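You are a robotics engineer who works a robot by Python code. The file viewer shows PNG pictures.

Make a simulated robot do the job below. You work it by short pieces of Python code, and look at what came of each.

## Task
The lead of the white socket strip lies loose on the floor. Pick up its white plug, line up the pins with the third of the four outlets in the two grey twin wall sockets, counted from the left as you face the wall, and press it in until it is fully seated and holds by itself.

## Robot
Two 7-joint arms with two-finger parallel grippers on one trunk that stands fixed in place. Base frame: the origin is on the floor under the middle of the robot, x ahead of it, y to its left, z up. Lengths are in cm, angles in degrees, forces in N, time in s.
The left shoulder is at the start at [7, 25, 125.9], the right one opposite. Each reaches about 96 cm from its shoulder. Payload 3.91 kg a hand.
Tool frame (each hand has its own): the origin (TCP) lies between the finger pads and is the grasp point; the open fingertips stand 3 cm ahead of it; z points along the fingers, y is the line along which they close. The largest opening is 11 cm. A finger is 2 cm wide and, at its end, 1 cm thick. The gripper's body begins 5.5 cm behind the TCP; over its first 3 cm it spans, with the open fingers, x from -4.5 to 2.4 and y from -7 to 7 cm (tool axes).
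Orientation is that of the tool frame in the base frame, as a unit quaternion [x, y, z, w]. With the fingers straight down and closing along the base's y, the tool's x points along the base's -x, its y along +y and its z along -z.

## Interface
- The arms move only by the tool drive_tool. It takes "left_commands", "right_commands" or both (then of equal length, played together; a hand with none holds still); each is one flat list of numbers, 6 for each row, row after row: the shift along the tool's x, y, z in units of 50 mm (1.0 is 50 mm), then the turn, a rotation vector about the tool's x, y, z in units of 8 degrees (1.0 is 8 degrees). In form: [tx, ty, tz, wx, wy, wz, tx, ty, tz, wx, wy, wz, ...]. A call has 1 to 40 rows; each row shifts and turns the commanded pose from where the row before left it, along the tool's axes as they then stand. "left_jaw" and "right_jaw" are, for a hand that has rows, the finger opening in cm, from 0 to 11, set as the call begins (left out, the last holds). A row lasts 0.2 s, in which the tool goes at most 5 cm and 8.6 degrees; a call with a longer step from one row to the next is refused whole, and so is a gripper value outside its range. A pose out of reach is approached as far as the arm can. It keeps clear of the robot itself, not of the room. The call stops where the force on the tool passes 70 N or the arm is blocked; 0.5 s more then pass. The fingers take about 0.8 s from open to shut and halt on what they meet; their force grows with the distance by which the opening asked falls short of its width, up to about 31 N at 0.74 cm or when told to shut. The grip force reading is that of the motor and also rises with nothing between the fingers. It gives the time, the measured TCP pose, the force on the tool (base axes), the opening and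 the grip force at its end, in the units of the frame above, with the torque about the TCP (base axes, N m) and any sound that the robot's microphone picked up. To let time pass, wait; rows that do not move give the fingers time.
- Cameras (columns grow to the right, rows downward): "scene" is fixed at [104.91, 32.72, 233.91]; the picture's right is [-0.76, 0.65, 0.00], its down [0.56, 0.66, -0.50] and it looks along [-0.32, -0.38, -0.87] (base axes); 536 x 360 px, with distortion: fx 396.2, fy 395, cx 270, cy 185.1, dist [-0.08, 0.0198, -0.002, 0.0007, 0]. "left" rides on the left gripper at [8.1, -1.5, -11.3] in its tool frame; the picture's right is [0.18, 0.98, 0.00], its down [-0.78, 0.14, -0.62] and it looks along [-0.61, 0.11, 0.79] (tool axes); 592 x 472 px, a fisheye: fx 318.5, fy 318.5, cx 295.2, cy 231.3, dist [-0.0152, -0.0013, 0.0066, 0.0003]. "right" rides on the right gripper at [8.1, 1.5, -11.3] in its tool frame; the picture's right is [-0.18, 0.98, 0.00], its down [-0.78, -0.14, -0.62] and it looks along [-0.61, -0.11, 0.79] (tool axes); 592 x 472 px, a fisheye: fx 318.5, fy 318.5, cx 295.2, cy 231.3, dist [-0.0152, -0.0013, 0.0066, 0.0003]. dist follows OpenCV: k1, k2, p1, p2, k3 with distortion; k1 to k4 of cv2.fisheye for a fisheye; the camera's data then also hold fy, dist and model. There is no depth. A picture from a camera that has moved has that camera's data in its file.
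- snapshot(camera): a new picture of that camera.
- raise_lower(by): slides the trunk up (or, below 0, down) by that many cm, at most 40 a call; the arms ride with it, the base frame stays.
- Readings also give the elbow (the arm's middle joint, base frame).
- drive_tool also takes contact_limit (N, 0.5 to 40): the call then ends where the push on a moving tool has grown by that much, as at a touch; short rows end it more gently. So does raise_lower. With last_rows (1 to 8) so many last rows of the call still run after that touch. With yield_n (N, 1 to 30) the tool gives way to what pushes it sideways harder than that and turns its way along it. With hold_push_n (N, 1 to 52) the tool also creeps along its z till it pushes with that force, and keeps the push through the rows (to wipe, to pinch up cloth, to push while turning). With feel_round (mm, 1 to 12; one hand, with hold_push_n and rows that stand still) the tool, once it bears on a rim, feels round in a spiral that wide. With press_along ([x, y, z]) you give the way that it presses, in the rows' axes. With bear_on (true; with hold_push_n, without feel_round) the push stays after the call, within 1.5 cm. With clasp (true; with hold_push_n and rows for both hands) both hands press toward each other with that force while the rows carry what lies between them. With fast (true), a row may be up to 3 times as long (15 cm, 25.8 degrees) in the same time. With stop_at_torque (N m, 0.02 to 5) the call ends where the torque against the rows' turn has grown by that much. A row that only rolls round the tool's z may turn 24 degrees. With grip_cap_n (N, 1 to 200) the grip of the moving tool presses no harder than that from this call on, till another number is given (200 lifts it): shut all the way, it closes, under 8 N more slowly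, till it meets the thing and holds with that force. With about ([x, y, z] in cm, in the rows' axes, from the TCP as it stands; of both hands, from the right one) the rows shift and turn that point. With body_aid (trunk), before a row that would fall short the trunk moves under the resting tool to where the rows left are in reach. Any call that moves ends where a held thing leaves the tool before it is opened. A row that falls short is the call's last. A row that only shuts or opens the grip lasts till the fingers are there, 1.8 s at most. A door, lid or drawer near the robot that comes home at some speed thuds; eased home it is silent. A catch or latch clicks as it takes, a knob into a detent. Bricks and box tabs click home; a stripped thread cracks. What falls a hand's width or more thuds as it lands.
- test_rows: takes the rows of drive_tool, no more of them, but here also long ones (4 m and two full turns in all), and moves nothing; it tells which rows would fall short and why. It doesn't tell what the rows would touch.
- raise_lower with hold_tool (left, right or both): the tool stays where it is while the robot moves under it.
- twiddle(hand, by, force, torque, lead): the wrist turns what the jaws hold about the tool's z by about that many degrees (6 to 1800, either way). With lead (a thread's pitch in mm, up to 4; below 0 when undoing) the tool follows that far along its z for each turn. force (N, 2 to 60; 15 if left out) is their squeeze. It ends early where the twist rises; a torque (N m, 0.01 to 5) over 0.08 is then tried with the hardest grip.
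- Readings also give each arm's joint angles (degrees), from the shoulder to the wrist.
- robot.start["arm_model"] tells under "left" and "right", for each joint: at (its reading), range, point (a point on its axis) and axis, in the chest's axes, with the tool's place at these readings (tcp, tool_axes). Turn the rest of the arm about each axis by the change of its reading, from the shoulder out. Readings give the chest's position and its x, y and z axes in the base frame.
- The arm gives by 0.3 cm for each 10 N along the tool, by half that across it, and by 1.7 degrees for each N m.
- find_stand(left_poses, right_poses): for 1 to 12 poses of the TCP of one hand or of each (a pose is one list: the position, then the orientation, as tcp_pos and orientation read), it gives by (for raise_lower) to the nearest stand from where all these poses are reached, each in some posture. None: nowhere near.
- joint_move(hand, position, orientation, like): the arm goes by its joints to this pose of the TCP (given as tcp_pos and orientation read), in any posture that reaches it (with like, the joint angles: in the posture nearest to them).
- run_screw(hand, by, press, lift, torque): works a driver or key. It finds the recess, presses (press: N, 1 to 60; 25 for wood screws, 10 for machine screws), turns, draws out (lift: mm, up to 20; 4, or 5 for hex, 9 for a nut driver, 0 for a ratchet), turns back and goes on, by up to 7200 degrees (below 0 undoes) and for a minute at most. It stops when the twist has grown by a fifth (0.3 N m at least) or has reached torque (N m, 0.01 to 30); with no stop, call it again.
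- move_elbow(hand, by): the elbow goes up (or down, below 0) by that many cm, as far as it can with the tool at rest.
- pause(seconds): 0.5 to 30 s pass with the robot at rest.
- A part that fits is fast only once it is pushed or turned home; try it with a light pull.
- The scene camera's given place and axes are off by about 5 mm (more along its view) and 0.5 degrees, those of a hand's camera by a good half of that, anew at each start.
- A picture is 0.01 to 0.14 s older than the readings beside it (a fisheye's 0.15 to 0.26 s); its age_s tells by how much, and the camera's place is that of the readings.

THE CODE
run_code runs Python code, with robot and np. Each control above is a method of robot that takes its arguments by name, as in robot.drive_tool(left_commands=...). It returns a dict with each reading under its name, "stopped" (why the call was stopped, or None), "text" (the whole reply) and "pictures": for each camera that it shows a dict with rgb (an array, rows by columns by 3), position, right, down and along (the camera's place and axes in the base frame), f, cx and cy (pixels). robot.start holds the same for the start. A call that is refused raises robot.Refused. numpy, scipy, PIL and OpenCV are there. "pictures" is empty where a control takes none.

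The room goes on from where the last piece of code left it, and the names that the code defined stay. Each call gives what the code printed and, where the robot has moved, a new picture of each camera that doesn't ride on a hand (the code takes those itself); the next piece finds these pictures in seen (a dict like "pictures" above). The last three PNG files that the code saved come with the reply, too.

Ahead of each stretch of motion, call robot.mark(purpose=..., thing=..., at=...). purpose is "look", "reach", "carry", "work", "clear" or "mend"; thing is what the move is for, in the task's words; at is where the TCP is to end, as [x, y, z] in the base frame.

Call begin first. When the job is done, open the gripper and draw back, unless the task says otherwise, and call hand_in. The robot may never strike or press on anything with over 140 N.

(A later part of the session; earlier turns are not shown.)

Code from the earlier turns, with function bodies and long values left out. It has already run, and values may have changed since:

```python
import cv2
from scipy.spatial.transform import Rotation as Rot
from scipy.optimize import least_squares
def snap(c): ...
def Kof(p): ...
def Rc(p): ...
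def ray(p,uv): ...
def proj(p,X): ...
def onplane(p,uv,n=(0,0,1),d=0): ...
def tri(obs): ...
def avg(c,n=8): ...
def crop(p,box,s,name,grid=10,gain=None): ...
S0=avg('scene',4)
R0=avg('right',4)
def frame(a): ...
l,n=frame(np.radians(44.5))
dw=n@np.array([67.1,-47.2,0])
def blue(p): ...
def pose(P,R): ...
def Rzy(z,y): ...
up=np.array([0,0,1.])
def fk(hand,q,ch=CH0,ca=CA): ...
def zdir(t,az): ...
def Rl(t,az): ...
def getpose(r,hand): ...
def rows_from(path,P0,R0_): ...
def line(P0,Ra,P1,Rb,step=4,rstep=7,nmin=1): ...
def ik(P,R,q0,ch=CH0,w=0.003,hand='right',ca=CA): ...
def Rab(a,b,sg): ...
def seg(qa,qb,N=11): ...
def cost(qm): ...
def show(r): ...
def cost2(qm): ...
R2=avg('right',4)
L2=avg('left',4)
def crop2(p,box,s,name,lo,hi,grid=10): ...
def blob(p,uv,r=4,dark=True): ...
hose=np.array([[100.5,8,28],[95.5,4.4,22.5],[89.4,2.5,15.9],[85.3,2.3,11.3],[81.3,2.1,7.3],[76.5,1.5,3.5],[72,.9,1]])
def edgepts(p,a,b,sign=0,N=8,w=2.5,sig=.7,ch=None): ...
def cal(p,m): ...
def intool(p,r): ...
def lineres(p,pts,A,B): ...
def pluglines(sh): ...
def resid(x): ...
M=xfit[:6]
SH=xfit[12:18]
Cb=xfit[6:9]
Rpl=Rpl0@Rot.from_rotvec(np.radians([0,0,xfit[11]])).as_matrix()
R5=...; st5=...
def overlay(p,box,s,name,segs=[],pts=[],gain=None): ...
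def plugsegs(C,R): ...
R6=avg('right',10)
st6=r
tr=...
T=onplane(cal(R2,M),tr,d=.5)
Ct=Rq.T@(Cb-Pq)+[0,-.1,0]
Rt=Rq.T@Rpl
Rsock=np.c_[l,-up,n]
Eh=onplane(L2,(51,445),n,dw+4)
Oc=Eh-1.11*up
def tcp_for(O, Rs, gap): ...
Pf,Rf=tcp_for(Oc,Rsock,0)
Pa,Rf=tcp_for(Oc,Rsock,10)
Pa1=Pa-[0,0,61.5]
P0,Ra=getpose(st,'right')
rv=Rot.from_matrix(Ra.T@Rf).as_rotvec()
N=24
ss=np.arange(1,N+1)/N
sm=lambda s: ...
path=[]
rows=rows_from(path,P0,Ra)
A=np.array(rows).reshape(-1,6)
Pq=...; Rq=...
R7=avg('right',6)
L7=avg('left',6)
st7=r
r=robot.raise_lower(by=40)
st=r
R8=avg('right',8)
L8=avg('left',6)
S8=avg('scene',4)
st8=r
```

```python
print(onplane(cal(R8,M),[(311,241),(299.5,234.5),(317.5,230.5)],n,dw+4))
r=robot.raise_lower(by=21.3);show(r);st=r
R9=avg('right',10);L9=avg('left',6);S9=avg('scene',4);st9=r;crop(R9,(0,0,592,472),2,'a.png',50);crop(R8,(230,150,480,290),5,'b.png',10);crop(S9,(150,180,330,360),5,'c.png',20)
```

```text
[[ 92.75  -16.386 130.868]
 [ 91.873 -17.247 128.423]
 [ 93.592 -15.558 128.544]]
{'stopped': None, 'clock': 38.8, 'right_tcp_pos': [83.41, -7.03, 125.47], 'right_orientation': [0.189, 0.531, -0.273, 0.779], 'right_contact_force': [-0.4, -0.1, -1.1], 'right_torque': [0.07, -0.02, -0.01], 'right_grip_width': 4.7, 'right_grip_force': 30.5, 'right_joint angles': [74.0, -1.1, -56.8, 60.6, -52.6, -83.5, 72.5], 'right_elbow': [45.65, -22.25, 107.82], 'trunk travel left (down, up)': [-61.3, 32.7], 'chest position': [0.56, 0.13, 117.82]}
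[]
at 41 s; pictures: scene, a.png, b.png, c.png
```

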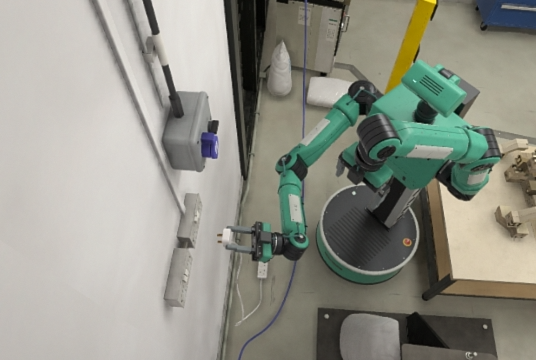

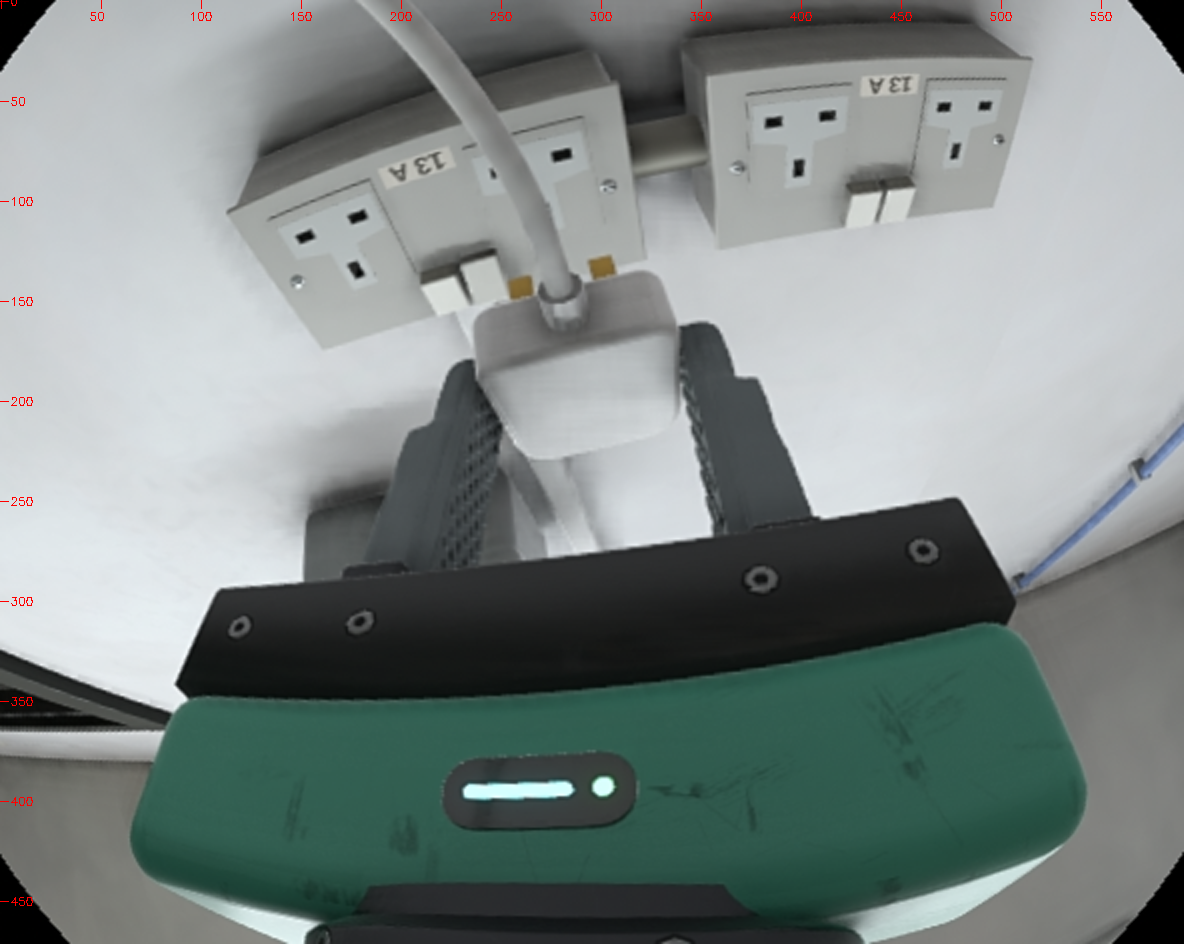

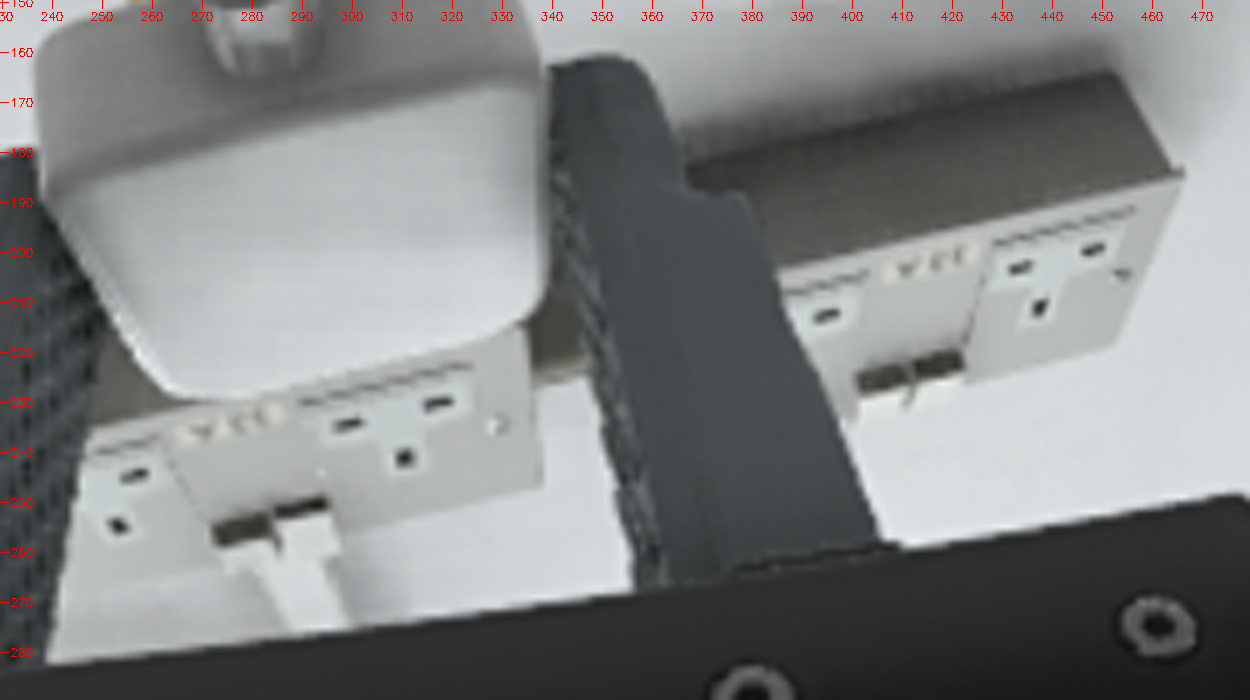

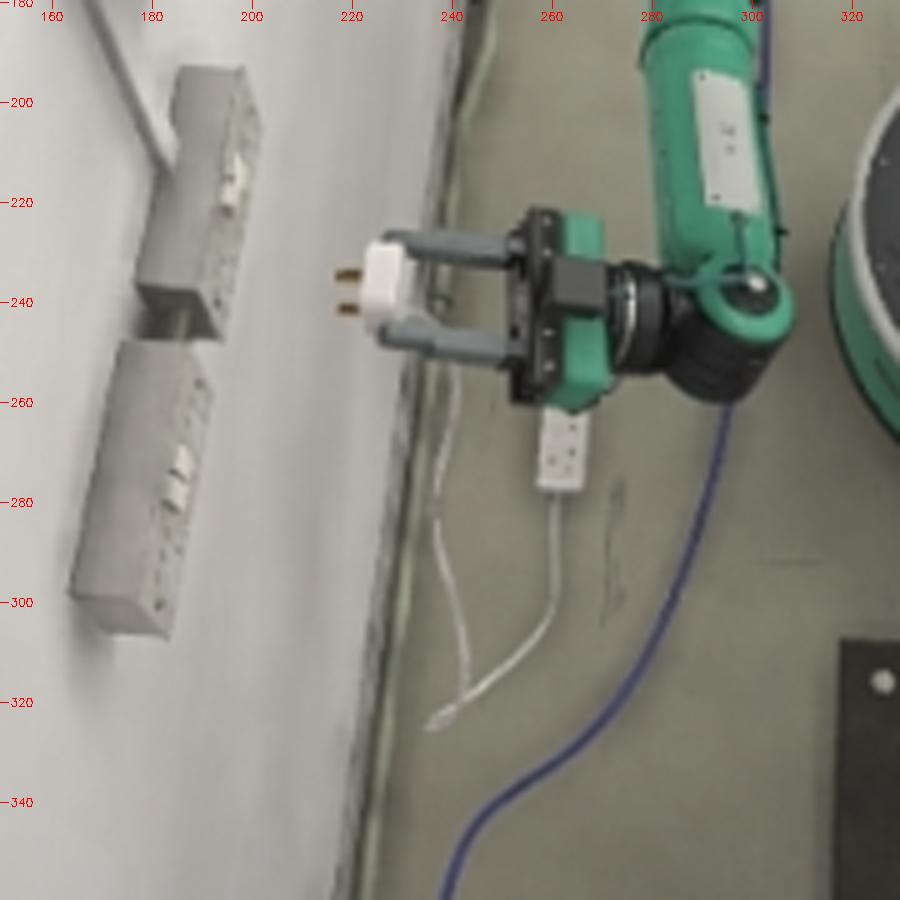

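```python
H9={'4a':(152.5,118),'4b':(179,108),'4e':(178,134.5),'3b':(280.5,77),'2a':(386.5,61),'2b':(413.5,57.5),'2e':(399,83.5),'1a':(472,53),'1b':(492.5,52.5),'1e':(477.5,75)}
H8={'4b':(256.3,244.2),'4e':(253.3,254.5),'3a':(299,234.3),'3b':(317.3,230),'3e':(310.4,241),'2b':(395,212.5),'1a':(433.5,203),'1b':(448,199.2),'1e':(437.5,211)}
H9={k:blob(R9,v,8 if k[0]!='1' else 7) for k,v in H9.items()};H8={k:blob(R8,v,4) for k,v in H8.items()}
for k in H9:
    if k in H8:
        X,e=tri([(cal(R9,M),H9[k]),(cal(R8,M),H8[k])]);print(k,X,X@l,X@n,e)
def holemodel(k,g):
    # g: outlet pitch, twin pitch, dy twin, dz twin, a-b spacing, earth offset ; frame origin mid of outlet 3's two lower holes
    o={'3':[0,0,0],'4':[-g[0],0,0],'2':[g[1]-g[0],g[2],g[3]],'1':[g[1],g[2],g[3]]}[k[0]]
    return np.array(o)+{'a':[-g[4]/2,0,0],'b':[g[4]/2,0,0],'e':[0,-g[5],0]}[k[1]]
def sockfit(views,fixM=False):
    def res(x):
        R=Rsock@Rot.from_rotvec(np.radians(x[3:6])).as_matrix();m=x[12:18];out=[(m-M)/np.array([.06,.06,.2,.12,.12,.15])*(100 if fixM else 1),x[8:10]/.05,(x[10:12]-2.222)/.02]
        for i,(p,H) in enumerate(views):
            d=x[18+6*i:24+6*i];out.append(d/np.array([.05,.05,.05,.07,.07,.07]))
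            q=cal(p,m+d)
            for k,uv in H.items(): out.append((proj(q,x[:3]+R@holemodel(k,x[6:12]))-uv)/.25)
        return np.concatenate(out)
    s=least_squares(res,np.r_[91.5,-15,125.5,0,0,0,7.4,18,0,0,2.22,2.22,M,np.zeros(6*len(views))]);sd=np.sqrt(np.diag(np.linalg.inv(s.jac.T@s.jac)))
    print('O',s.x[:3],sd[:3],'\nrot',s.x[3:6],sd[3:6],'\ng',s.x[6:12],'\nm',s.x[12:18],'rms',np.sqrt((s.fun**2).mean()),'\n',s.x[18:].reshape(-1,6));return s.x
xs=sockfit([(R8,H8),(R9,H9)])
Pq,Rq=getpose(st9,'right');overlay(cal(R9,M),(220,110,360,245),8,'a.png',plugsegs(Pq+Rq@Ct,Rq@Rt))
crop(R9,(110,20,340,180),5,'b.png')
```

```text
4b [ 87.039 -20.013 125.876] 48.05328651559212 -75.28138450203687 [array([ 0.804, -0.462]), array([-0.467,  0.282])]
4e [ 86.223 -20.723 128.137] 46.973455380733874 -75.21506780777084 [array([ 0.668, -0.421]), array([-0.394,  0.261])]
3b [ 92.424 -14.574 125.852] 55.70653508452248 -75.17517700920612 [array([ 0.813, -0.193]), array([-0.468,  0.107])]
2b [ 99.545  -7.515 126.184] 65.73367054221657 -75.13187606164283 [array([0.204, 0.028]), array([-0.121, -0.022])]
1a [103.378  -3.649 126.158] 71.17658483522546 -75.06097453938128 [array([0.125, 0.037]), array([-0.076, -0.028])]
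1b [104.97   -2.103 126.169] 73.39568760035563 -75.07467470336493 [array([-0.094, -0.033]), array([0.058, 0.025])]
1e [104.184  -2.855 128.493] 72.3077166656495 -75.05986042964803 [array([0.286, 0.095]), array([-0.178, -0.071])]
O [ 91.557 -15.311 125.825] [0.12  0.13  0.198] 
rot [-1.157 -0.415 -0.237] [0.522 0.189 0.166] 
g [ 7.604 17.549 -0.169  0.086  2.203  2.254] 
m [ 0.07   0.098 -0.122 -0.144  0.054  0.061] rms 0.752692726424631 
 [[-0.017  0.031 -0.002 -0.04  -0.028  0.024]
 [ 0.017 -0.031  0.002  0.02   0.017 -0.014]]
at 41 s; pictures: a.png, b.png
```

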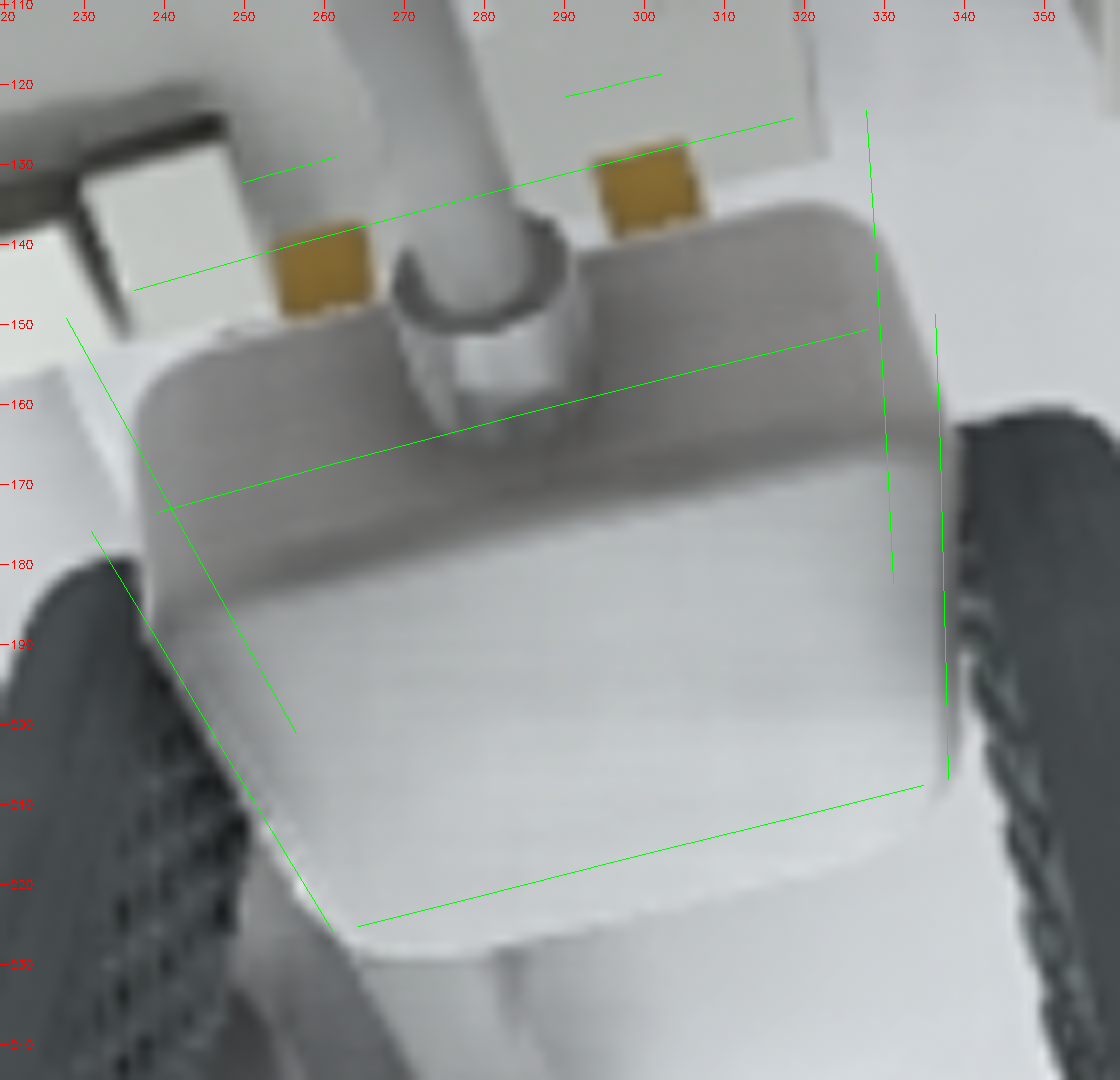

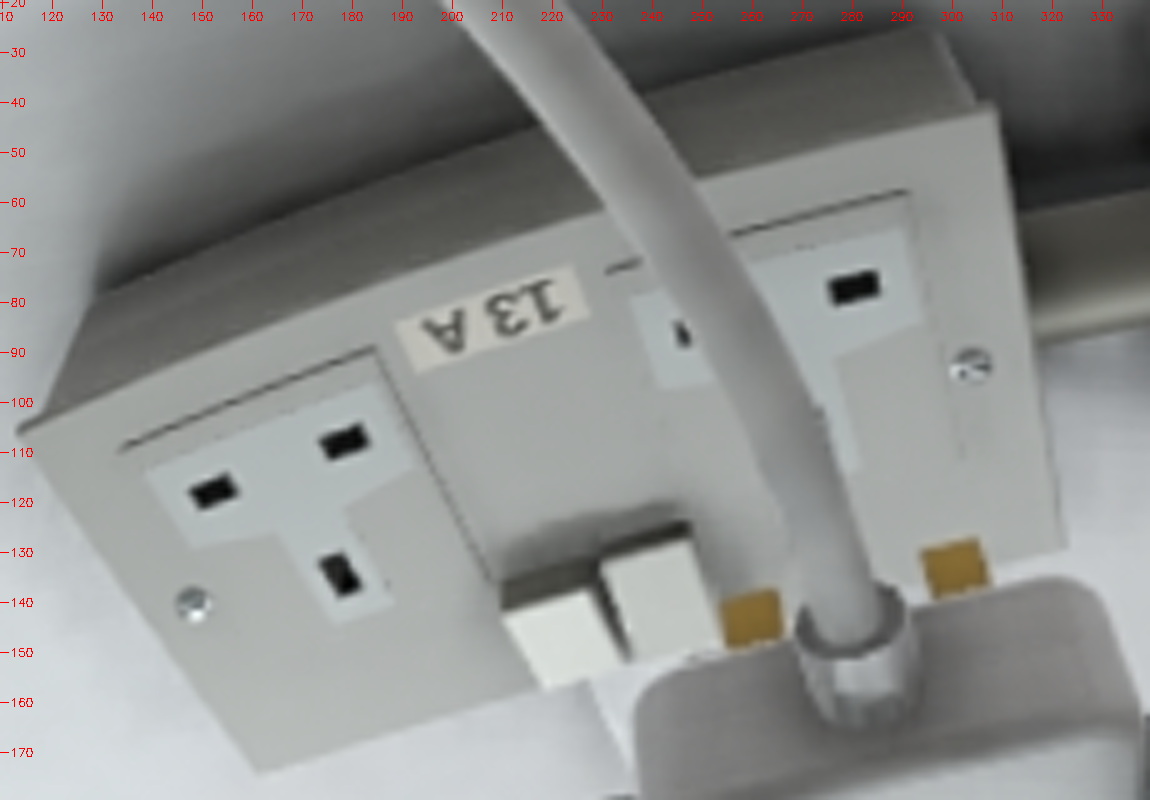

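```python
for nm,p,r_ in [('0',R0,robot.start),('5',R5,st5),('6',R6,st6),('7',R7,st7),('8',R8,st8),('9',R9,st9)]:
    q=intool(p,r_);T,R,_=fk('right',r_['right_joint angles'],np.array(r_['chest position']),np.array(r_['chest axes']).T)
    Pq,Rq=getpose(r_,'right')
    print(nm,q['position'],q['along'],'base diff',Rq@(q['position']-[8.1,1.5,-11.3]),'fk-tcp',T-Pq)
r=robot.snapshot(camera='right');print(r['text'],r['pictures']['right']['position'],R9['position'])
```

```text
0 [  8.203   1.706 -11.387] [-0.605 -0.111  0.788] base diff [-0.103  0.206  0.087] fk-tcp [-0.454  0.148  0.12 ]
5 [  8.298   1.3   -11.307] [-0.605 -0.108  0.789] base diff [-0.267 -0.002 -0.09 ] fk-tcp [-0.384  0.013  0.252]
6 [  8.303   1.297 -11.32 ] [-0.605 -0.108  0.789] base diff [-0.276  0.001 -0.081] fk-tcp [-0.365 -0.007  0.273]
7 [  7.998   1.354 -11.394] [-0.605 -0.109  0.789] base diff [-0.189 -0.036  0.059] fk-tcp [-0.365 -0.044  0.135]
8 [  7.96    1.67  -11.361] [-0.606 -0.11   0.788] base diff [0.022 0.199 0.108] fk-tcp [-0.246  0.133  0.131]
9 [  7.768   1.358 -11.348] [-0.606 -0.11   0.788] base diff [-0.219 -0.008  0.291] fk-tcp [-0.362  0.082  0.329]
taken [ 78.26  -1.08 114.11] [ 78.26  -1.08 114.11]
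at 41 s; pictures: none, as the robot has not moved
```

```python
ye=[1,0,-1]
def pinmeas(p,du=0,dv=0):
    out=[]
    for (tl,tr,bl,br) in [((253.2,140.3),(264.8,137),(254.7,149.5),(266.5,146.5)),((293.5,129.5),(305.3,126.8),(295.8,139.5),(308,136.5))]:
        tl,tr,bl,br=[np.array(a)+[du,dv] for a in (tl,tr,bl,br)];mix=lambda a,b,s:a+(b-a)*s
        T=edgepts(p,mix(tl,tr,.3),mix(tl,tr,.7),N=5,ch=[0,.3,.7],w=2).mean(0)
        L=edgepts(p,mix(tl,bl,.35),mix(tl,bl,.65),N=4,ch=[0,.3,.7],w=1.5).mean(0);R_=edgepts(p,mix(tr,br,.35),mix(tr,br,.65),N=4,ch=[0,.3,.7],w=1.5).mean(0)
        out.append((T,L,R_))
    return out
for p in (R7,R8,R9):
    pm=pinmeas(p);print(np.array(pm).reshape(2,6).ravel(),np.linalg.norm((pm[0][1]+pm[0][2]-pm[1][1]-pm[1][2])/2))
crop(R7,(225,115,350,240),9,'a.png');crop(R5,(225,115,350,240),9,'b.png',gain=1)
```

```text
[258.978 138.573 254.32  144.84  265.724 141.737 299.44  128.325 294.65  134.5   306.385 131.724] 41.754628044615174
[258.978 138.573 254.32  144.84  265.748 141.732 299.44  128.325 294.674 134.494 306.385 131.724] 41.754655368518236
[258.923 138.381 253.876 144.912 265.773 141.728 299.436 128.306 294.577 134.517 306.457 131.704] 41.9538820066389
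at 41 s; pictures: a.png, b.png
```

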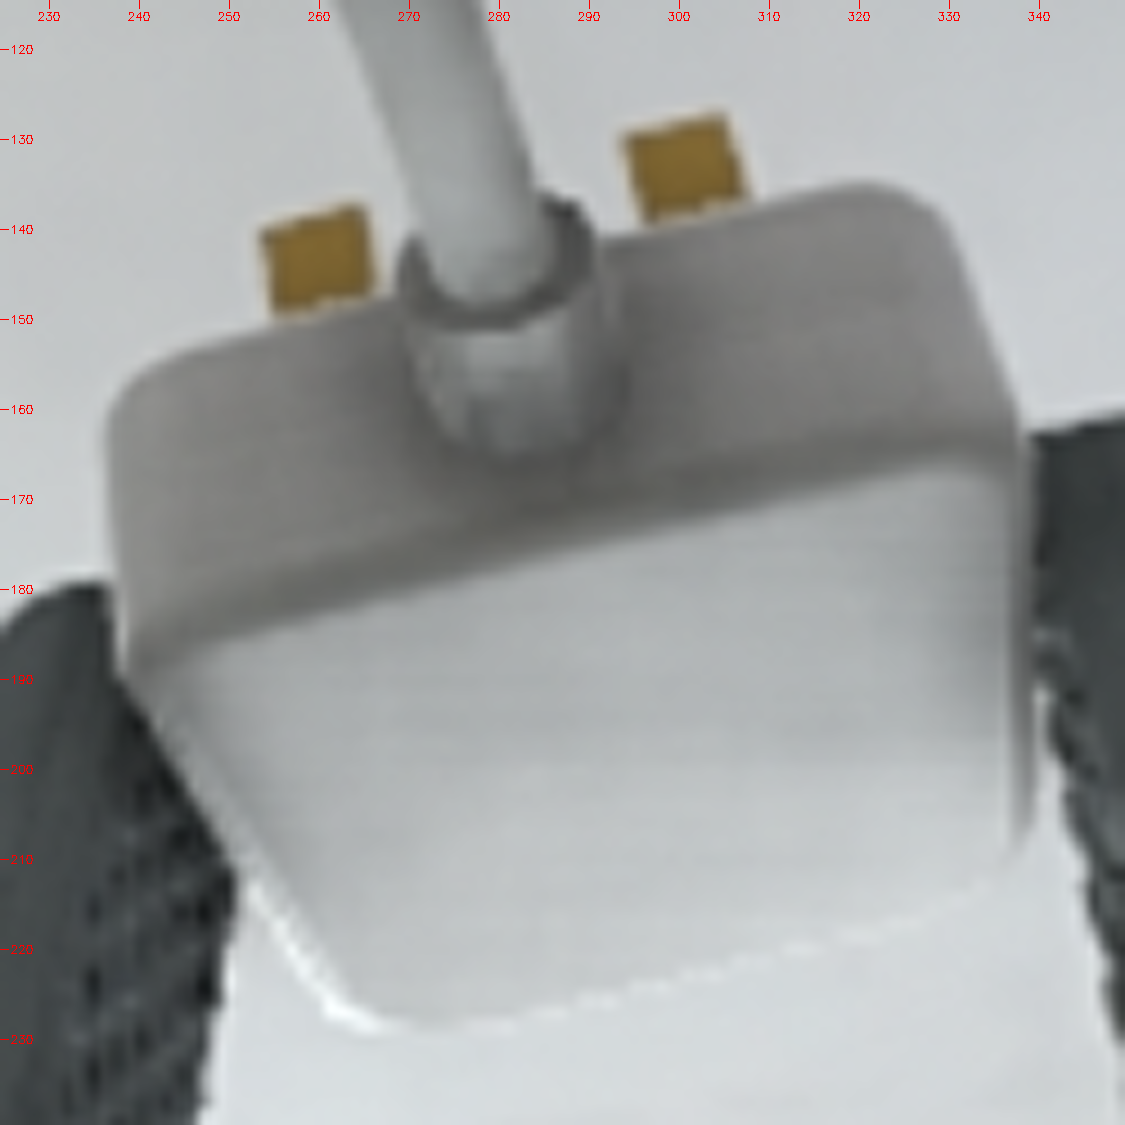

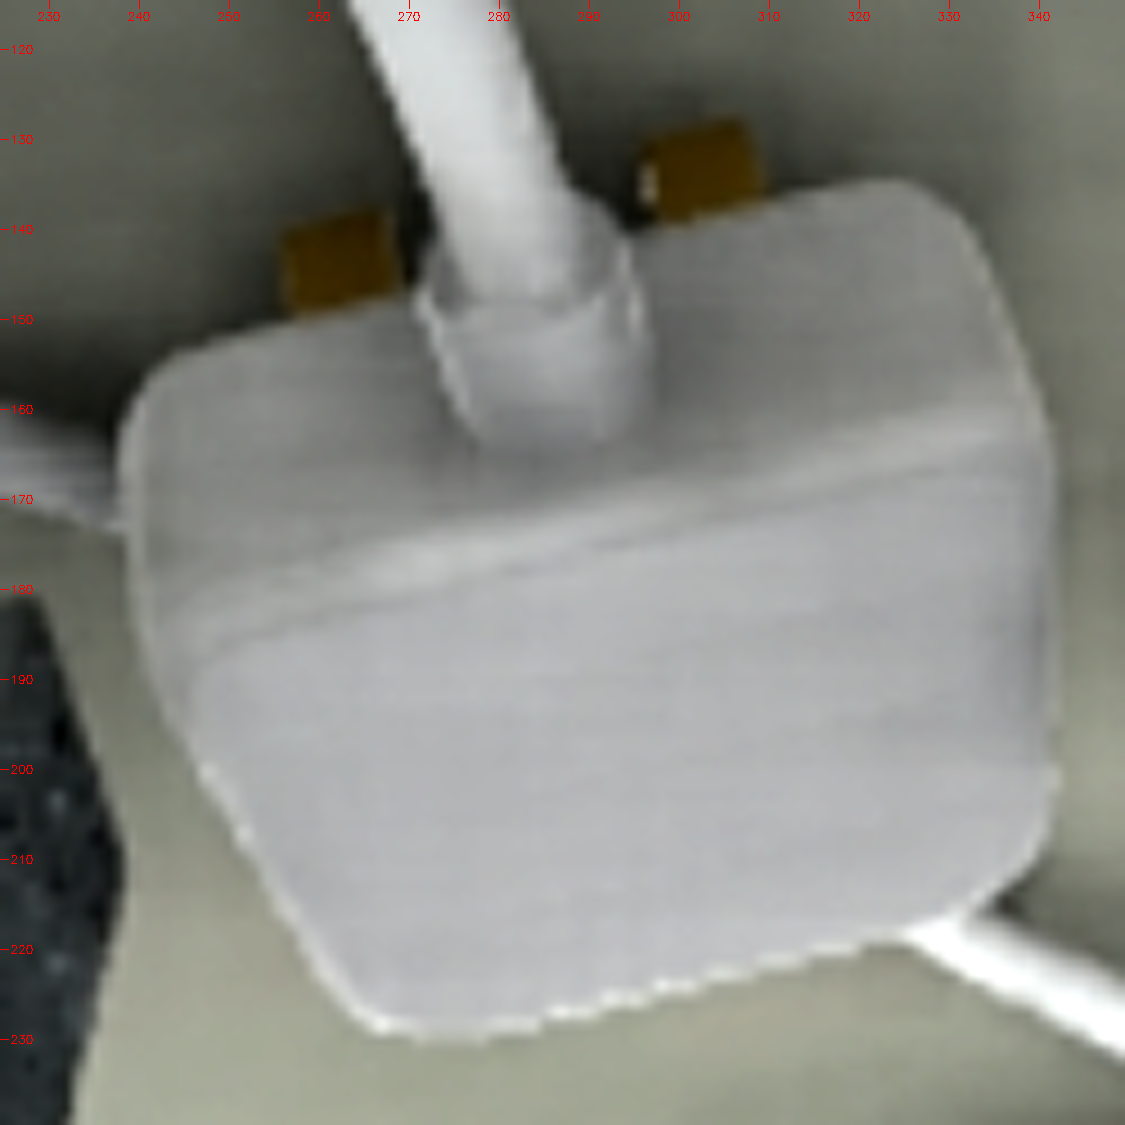

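```python
M2=xs[12:18];pm=pinmeas(R7);tips=np.array([pm[0][0],pm[1][0]])
fB=np.r_[edgepts(R7,(246,153),(252,151.2),N=3),edgepts(R7,(310,136.6),(316,135.3),N=3)]
for p in (R5,R6):
    q=cal(p,M2);A=onplane(q,tips,d=0);B=onplane(q,fB,d=1.9);d=B[3:].mean(0)-B[:3].mean(0)
    print(A,np.linalg.norm(A[1]-A[0]),np.degrees(np.arctan2(*(A[1]-A[0])[[1,0]])),np.degrees(np.arctan2(d[1],d[0])),np.linalg.norm(A.mean(0)-q['position']))
print(np.degrees(np.arctan2(Rpl[1,0],Rpl[0,0])))
q=cal(R9,M2+xs[24:30]);Rs=Rsock@Rot.from_rotvec(np.radians(xs[3:6])).as_matrix();O=xs[:3]
for k,uv in list(H9.items())+[('sw3 base',(247.5,123.5)),('sw3 base',(229,129.5)),('sw4 base',(209.5,135.5)),('corner',(308.5,41.5)),('corner',(323,129)),('corner',(113,106)),('corner',(161.5,174.5)),('insert',(291,57.7)),('insert',(231,74))]:
    print(k,Rs.T@(onplane(q,uv,Rs[:,2],Rs[:,2]@O)-O))
```

```text
[[78.375 -9.525  0.   ]
 [79.976 -7.959 -0.   ]] 2.2402128127762366 44.3735454032618 44.483857465200806 17.31957091103567
[[78.378 -9.514  0.   ]
 [79.978 -7.942  0.   ]] 2.243047823223401 44.49610819989578 44.61489883907655 17.340619343920135
44.95740631709258
4a [-8.714 -0.002  0.   ]
4b [-6.512  0.005  0.   ]
4e [-7.582 -2.265 -0.   ]
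3b [1.095 0.039 0.   ]
2a [ 8.89  -0.245  0.   ]
2b [11.093 -0.233  0.   ]
2e [ 9.981 -2.507  0.   ]
1a [16.529 -0.209  0.   ]
1b [18.735 -0.202  0.   ]
1e [17.596 -2.482  0.   ]
sw3 base [-2.171 -3.249  0.   ]
sw3 base [-3.683 -3.316  0.   ]
sw4 base [-5.302 -3.325 -0.   ]
corner [ 3.441  2.323 -0.   ]
corner [ 3.481 -5.659 -0.   ]
corner [-10.957   2.293   0.   ]
corner [-10.823  -5.711  -0.   ]
insert [ 2.092  1.372 -0.   ]
insert [-2.079  1.323  0.   ]
at 41 s; pictures: none, as the robot has not moved
```

```python
q6=cal(R6,M2);A=onplane(q6,tips,d=0);sc=2.228/np.linalg.norm(A[1]-A[0]);A=q6['position']+(A-q6['position'])*sc
lx,nx=frame(np.radians(44.55));Rp6=np.c_[lx,nx,up]
Op_c=Rc(q6).T@(A.mean(0)-.2*nx-q6['position']);Rp_c=Rc(q6).T@Rp6
Rct=Rot.from_matrix([Rc(intool(p,r_)) for p,r_ in [(R5,st5),(R6,st6),(R7,st7),(R8,st8),(R9,st9),(R0,robot.start)]]).mean().as_matrix();Pct=np.array([8.1,1.5,-11.33])
def tool_of(p):
    R=Rc(cal(p,np.zeros(6)))@Rct.T;return p['position']-R@Pct,R
def pinframe(q): return q['position']+Rc(q)@Op_c,Rc(q)@Rp_c
def plan(p,q,O,Rs,gap):
    Pt,Rt_=tool_of(p);Op,Rp=pinframe(q)
    print('pins in socket frame',Rs.T@(Op-O),np.degrees(Rot.from_matrix(Rs.T@Rp).as_rotvec()))
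    D=Rs@Rp.T;return Pt,Rt_,O+gap*Rs[:,2]+D@(Pt-Op),D@Rt_
Rs1=Rsock@Rot.from_rotvec(np.radians([-.4,xs[4],xs[5]])).as_matrix()
Pt,Rt_,P1,R1_=plan(R9,q,O,Rs1,.9);print(Pt,P1)
N=8;rv=Rot.from_matrix(Rt_.T@R1_).as_rotvec()
rows=rows_from([(Pt+(P1-Pt)*sm(s),Rt_@Rot.from_rotvec(rv*sm(s)).as_matrix()) for s in np.arange(1,N+1)/N],Pt,Rt_)
t=robot.test_rows(right_commands=rows)['text'];print(t)
if t.startswith('every') and np.linalg.norm(P1-Pt)<9:
    robot.mark(purpose='carry',thing='white plug',at=[float(x) for x in P1])
    r=robot.drive_tool(right_commands=rows);show(r);st=r
    R10=avg('right',10);S10=avg('scene',4);st10=r;crop(R10,(0,0,592,472),2,'a.png',50);crop(R10,(215,75,365,205),7,'b.png',10);crop(S10,(160,190,260,270),10,'c.png',10)
```

```text
pins in socket frame [0.184 0.288 6.556] [ 0.895  0.475 -0.274]
[ 83.198  -7.054 125.779] [ 87.029 -11.217 126.026]
every row is in reach
{'stopped': None, 'clock': 44.0, 'right_tcp_pos': [86.91, -11.25, 125.72], 'right_orientation': [0.181, 0.525, -0.275, 0.785], 'right_contact_force': [0.2, 0.1, -1.9], 'right_torque': [0.04, 0.04, 0.03], 'right_grip_width': 4.7, 'right_grip_force': 31.1, 'right_joint angles': [75.5, 1.1, -55.9, 55.1, -52.7, -76.9, 76.3], 'right_elbow': [45.79, -24.05, 109.09], 'trunk travel left (down, up)': [-61.3, 32.7], 'chest position': [0.53, 0.11, 117.83]}
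["right joints allow a turn about the tool's z of: [100.0, -290.0]"]
at 45 s; pictures: scene, a.png, b.png, c.png
```

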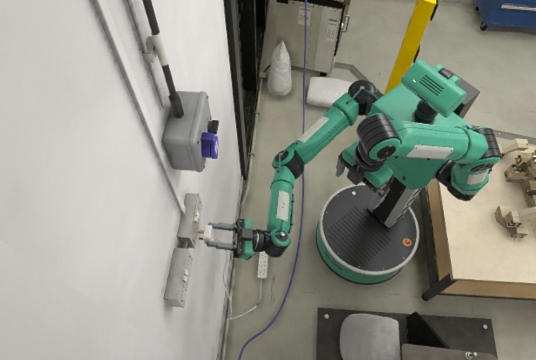

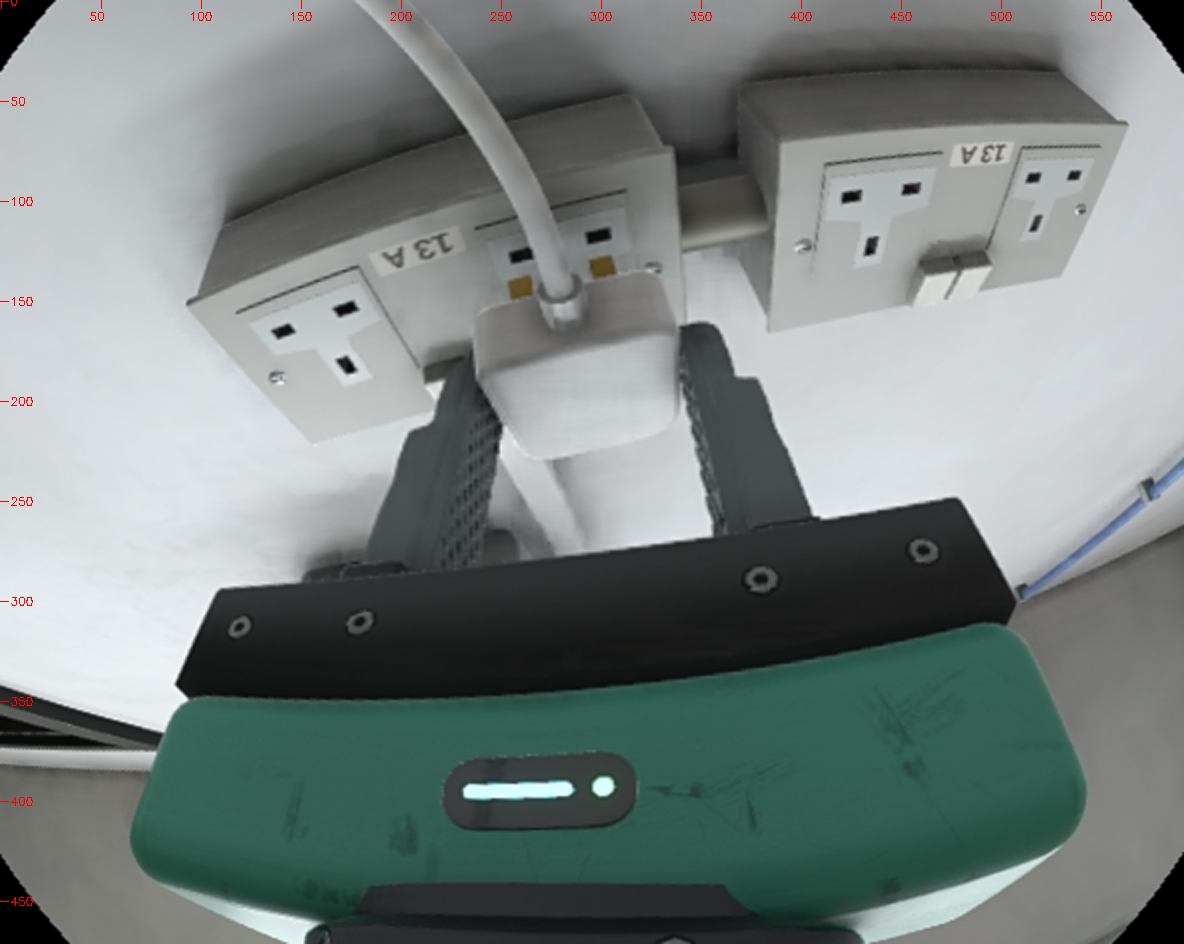

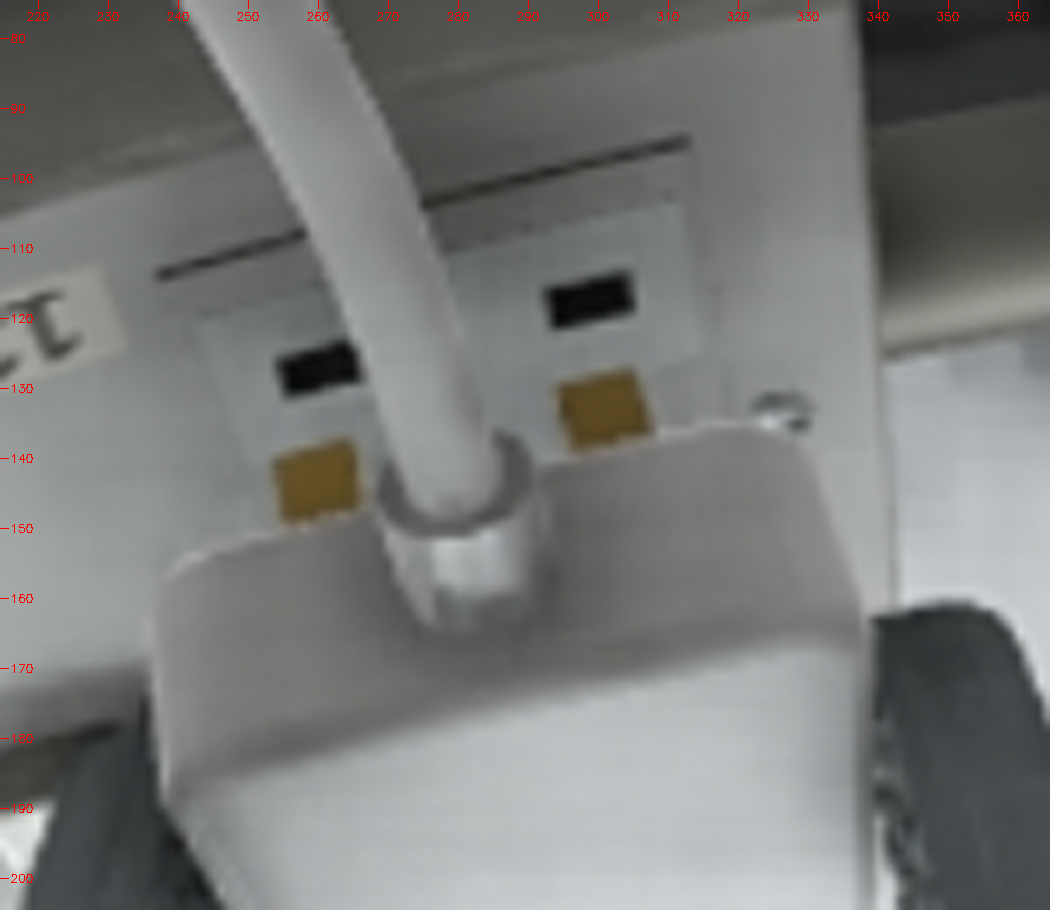

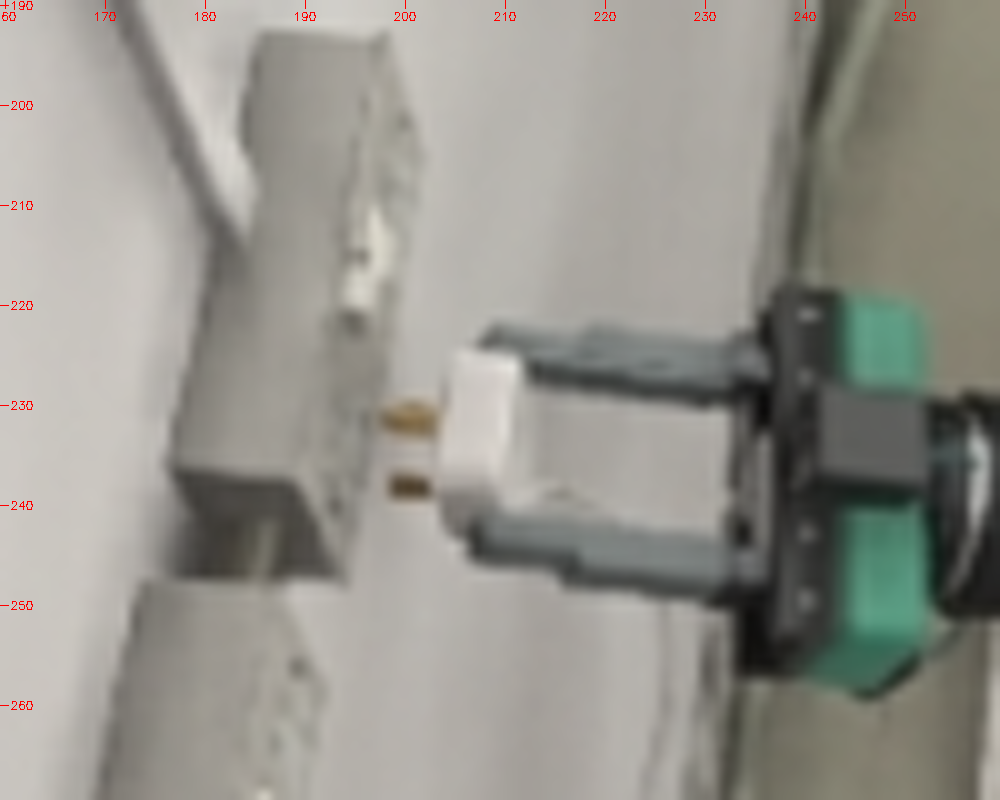

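```python
def holec(p,uv,r=9):
    g=p['rgb'].astype(float).mean(2);x,y=int(round(uv[0])),int(round(uv[1]));w=g[y-r:y+r+1,x-r:x+r+1]
    W=cv2.resize(w,None,fx=8,fy=8,interpolation=cv2.INTER_CUBIC);bg=np.median(np.r_[w[0],w[-1],w[:,0],w[:,-1]])
    m=(W<w.min()+.6*(bg-w.min())).astype(np.uint8);k,lab=cv2.connectedComponents(m);m=lab==lab[W.shape[0]//2,W.shape[1]//2]
    yy,xx=np.nonzero(m);return np.array([x-r+(xx.mean()+.5)/8-.5,y-r+(yy.mean()+.5)/8-.5])
H10={'4a':(141.5,165),'4b':(173,154),'4e':(173,182),'3b':(298.8,117.3),'2a':(425.5,98),'2b':(455.5,94),'2e':(435,123),'1a':(516.5,88.5),'1b':(537,87.5),'1e':(517.5,111)}
H10={k:holec(R10,v) for k,v in H10.items()};H9={k:holec(R9,v) for k,v in H9.items()}
# hole 3a: its right edge is behind the lead -> use its left, top and bottom edges
eL=edgepts(R10,(254.5,127.5),(255,129.5),N=3,w=1.5).mean(0);eLb=edgepts(R10,(292.7,117.6),(293.1,119.6),N=3,w=1.5).mean(0);eRb=edgepts(R10,(304.7,115),(305.2,117),N=3,w=1.5).mean(0)
eT=edgepts(R10,(258,124.6),(262,123.6),N=3,w=1.5).mean(0);eB=edgepts(R10,(258.8,130.7),(262.8,129.7),N=3,w=1.5).mean(0)
print(eL,eLb,eRb,eT,eB,H10['3b'])
ua=eL[0]+(eRb[0]-eLb[0])/2*1.0;H10['3a']=np.array([ua,(eT[1]+eB[1])/2-.26*(ua-(eT[0]+eB[0])/2)]);print(H10['3a'])
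xs=sockfit([(R8,H8),(R9,H9),(R10,H10)])
q=cal(R10,xs[12:18]+xs[30:36]);Rs=Rsock@Rot.from_rotvec(np.radians(xs[3:6])).as_matrix();O=xs[:3]
for k,uv in list(H10.items())+[('L',eLb),('R',eRb),('T',eT),('B',eB)]: print(k,Rs.T@(onplane(q,uv,Rs[:,2],Rs[:,2]@O)-O))
print(np.array(pinmeas(R10)).ravel())
_=plan(R10,q,O,Rs,0)
Op,Rp=pinframe(q)
print('pin width',[np.linalg.norm(np.diff(onplane(q,[a[1],a[2]],Rp[:,1],Rp[:,1]@Op+.2),axis=0)) for a in pinmeas(R7)])
```

```text
[254.524 128.557] [292.933 118.593] [304.853 116.024] [260.04  124.262] [260.776 130.103] [298.73  117.421]
[260.484 127.163]
O [ 91.594 -15.385 125.804] [0.108 0.118 0.188] 
rot [-0.607 -0.366 -0.232] [0.366 0.17  0.143] 
g [ 7.604 17.554 -0.187  0.107  2.202  2.265] 
m [ 0.071  0.099 -0.098 -0.099  0.027  0.062] rms 0.696327332224923 
 [[-0.029  0.013 -0.001 -0.011 -0.044  0.038]
 [-0.001 -0.068  0.019  0.038 -0.014 -0.005]
 [ 0.031  0.056 -0.016 -0.032  0.038 -0.022]]
4a [-8.709 -0.005 -0.   ]
4b [-6.508  0.001 -0.   ]
4e [-7.59  -2.265 -0.   ]
3b [ 1.1    0.017 -0.   ]
2a [ 8.925 -0.287 -0.   ]
2b [11.136 -0.284 -0.   ]
2e [10.019 -2.562 -0.   ]
1a [16.586 -0.275 -0.   ]
1b [18.806 -0.272 -0.   ]
1e [17.667 -2.566 -0.   ]
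3a [-1.101  0.008 -0.   ]
L [ 0.77   0.032 -0.   ]
R [ 1.451  0.015 -0.   ]
T [-1.074  0.222 -0.   ]
B [-1.137 -0.21  -0.   ]
[258.945 138.458 254.295 144.844 265.552 141.768 299.431 128.286 294.796 134.466 306.481 131.697]
pins in socket frame [-0.162 -0.1    1.023] [-0.194  0.045  0.042]
pin width [np.float64(0.6241081569153153), np.float64(0.6338663821060774)]
at 45 s; pictures: none, as the robot has not moved
```

```python
A=onplane(q6,tips,d=0);sc=2.205/np.linalg.norm(A[1]-A[0]);A=q6['position']+(A-q6['position'])*sc
Op_c=Rc(q6).T@(A.mean(0)-.2*nx-q6['position'])
HM={k:Rs.T@(onplane(q,uv,Rs[:,2],Rs[:,2]@O)-O) for k,uv in H10.items()};M3=xs[12:18].copy()
def locate(p,keys=('4a','4b','4e','2a','2b','2e','1a','1b','1e')):
    q=cal(p,M3);H={}
    for k in keys: H[k]=holec(p,blob(p,proj(q,O+Rs@HM[k]),11))
    def res(x):
        R=Rs@Rot.from_rotvec(np.radians(x[3:])).as_matrix()
        return np.concatenate([(proj(q,O+x[:3]+R@HM[k])-H[k])/.2 for k in H]+[x[3:]/.15])
    s=least_squares(res,np.zeros(6));print('locate',s.x,np.sqrt((s.fun**2).mean()).round(2))
    return q,O+s.x[:3],Rs@Rot.from_rotvec(np.radians(s.x[3:])).as_matrix()
Pt,Rt_,P1,R1_=plan(R10,q,O,Rs,.25)
d=Rs.T@(P1-Pt);Op,Rp=pinframe(q);d=-(Rs.T@(Op-O))+[0,0,.25];print(d)
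S2T=Rt_.T@Rs   # socket axes -> tool axes
def srows(ds): return [float(v) for d in ds for v in list(S2T@np.array(d,float)/5)+[0,0,0]]
robot.mark(purpose='work',thing='white plug into the third outlet',at=[float(x) for x in Pt-3.0*Rs[:,2]])
r=robot.drive_tool(right_commands=srows([[d[0]/2,d[1]/2,d[2]/3]]*2+[[0,0,d[2]/3]]),contact_limit=6);show(r);st=r
R11=avg('right',10);q11,O11,Rs11=locate(R11);_=plan(R11,q11,O11,Rs11,0);crop(R11,(235,95,335,175),11,'b.png',10)
```

```text
pins in socket frame [-0.159  0.018  1.156] [-0.194  0.045  0.042]
[ 0.159 -0.018 -0.906]
{'stopped': None, 'clock': 46.2, 'right_tcp_pos': [87.66, -11.84, 125.99], 'right_orientation': [0.181, 0.525, -0.275, 0.785], 'right_contact_force': [0.2, -0.6, -1.3], 'right_torque': [0.06, -0.01, -0.01], 'right_grip_width': 4.7, 'right_grip_force': 31.3, 'right_joint angles': [75.9, 1.1, -55.7, 53.4, -52.8, -75.8, 77.3], 'right_elbow': [46.09, -24.32, 109.15], 'trunk travel left (down, up)': [-61.3, 32.7], 'chest position': [0.54, 0.1, 117.83]}
["right joints allow a turn about the tool's z of: [100.0, -290.0]"]
locate [ 0.18  -0.087 -0.118  0.016 -0.051 -0.074] 0.18
pins in socket frame [-0.009 -0.015  0.407] [-0.172  0.08   0.011]
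at 46 s; pictures: scene, b.png
```

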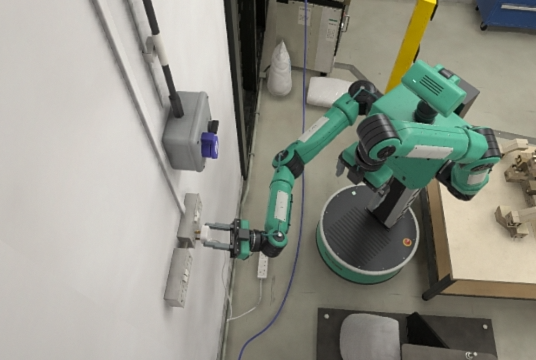

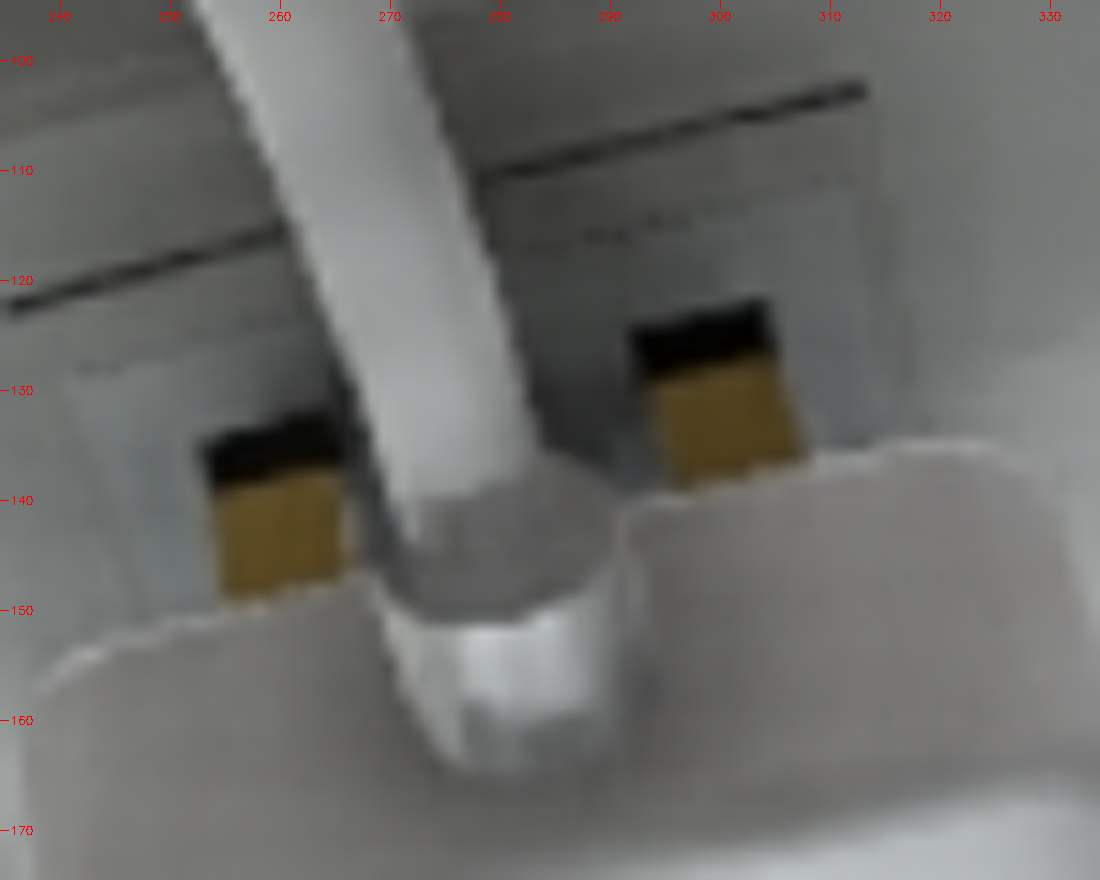

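```python
def look(name='b.png'):
    p=avg('right',8);q_,O_,R_=locate(p);plan(p,q_,O_,R_,0);crop(p,(200,95,380,245),6,name,10);return p,q_,O_,R_
def force(r):
    print(r['stopped'],'F sock',Rs.T@np.array(r['right_contact_force']),'T',Rs.T@np.array(r['right_torque']),'grip',r['right_grip_width'],'tcp',Rs.T@(np.array(r['right_tcp_pos'])-O),[x for x in r['text'].split('\n') if not x.startswith(('left_','right_','chest','trunk','clock','right j'))])
force(st)
r=robot.drive_tool(right_commands=srows([[0,0,-.13]]*10),contact_limit=12);force(r);st=r
V12=look()
```

```text
None F sock [-0.287  1.305 -0.553] T [ 0.035  0.011 -0.049] grip 4.7 tcp [-0.287 -0.243  5.286] []
stopped in row 8 (right hand): the force on the tool changed by as much as was asked; the commanded pose now lies on the row's line, as far along as the tool got F sock [-0.227  1.967  3.061] T [ 0.071 -0.02  -0.014] grip 4.7 tcp [-0.273 -0.161  5.075] ["stopped in row 8 (right hand): the force on the tool changed by as much as was asked; the commanded pose now lies on the row's line, as far along as the tool got"]
locate [-0.058 -0.029  0.033  0.008 -0.    -0.09 ] 0.21
pins in socket frame [0.055 0.048 0.116] [-0.214 -0.025  0.044]
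at 48 s; pictures: scene, b.png
```

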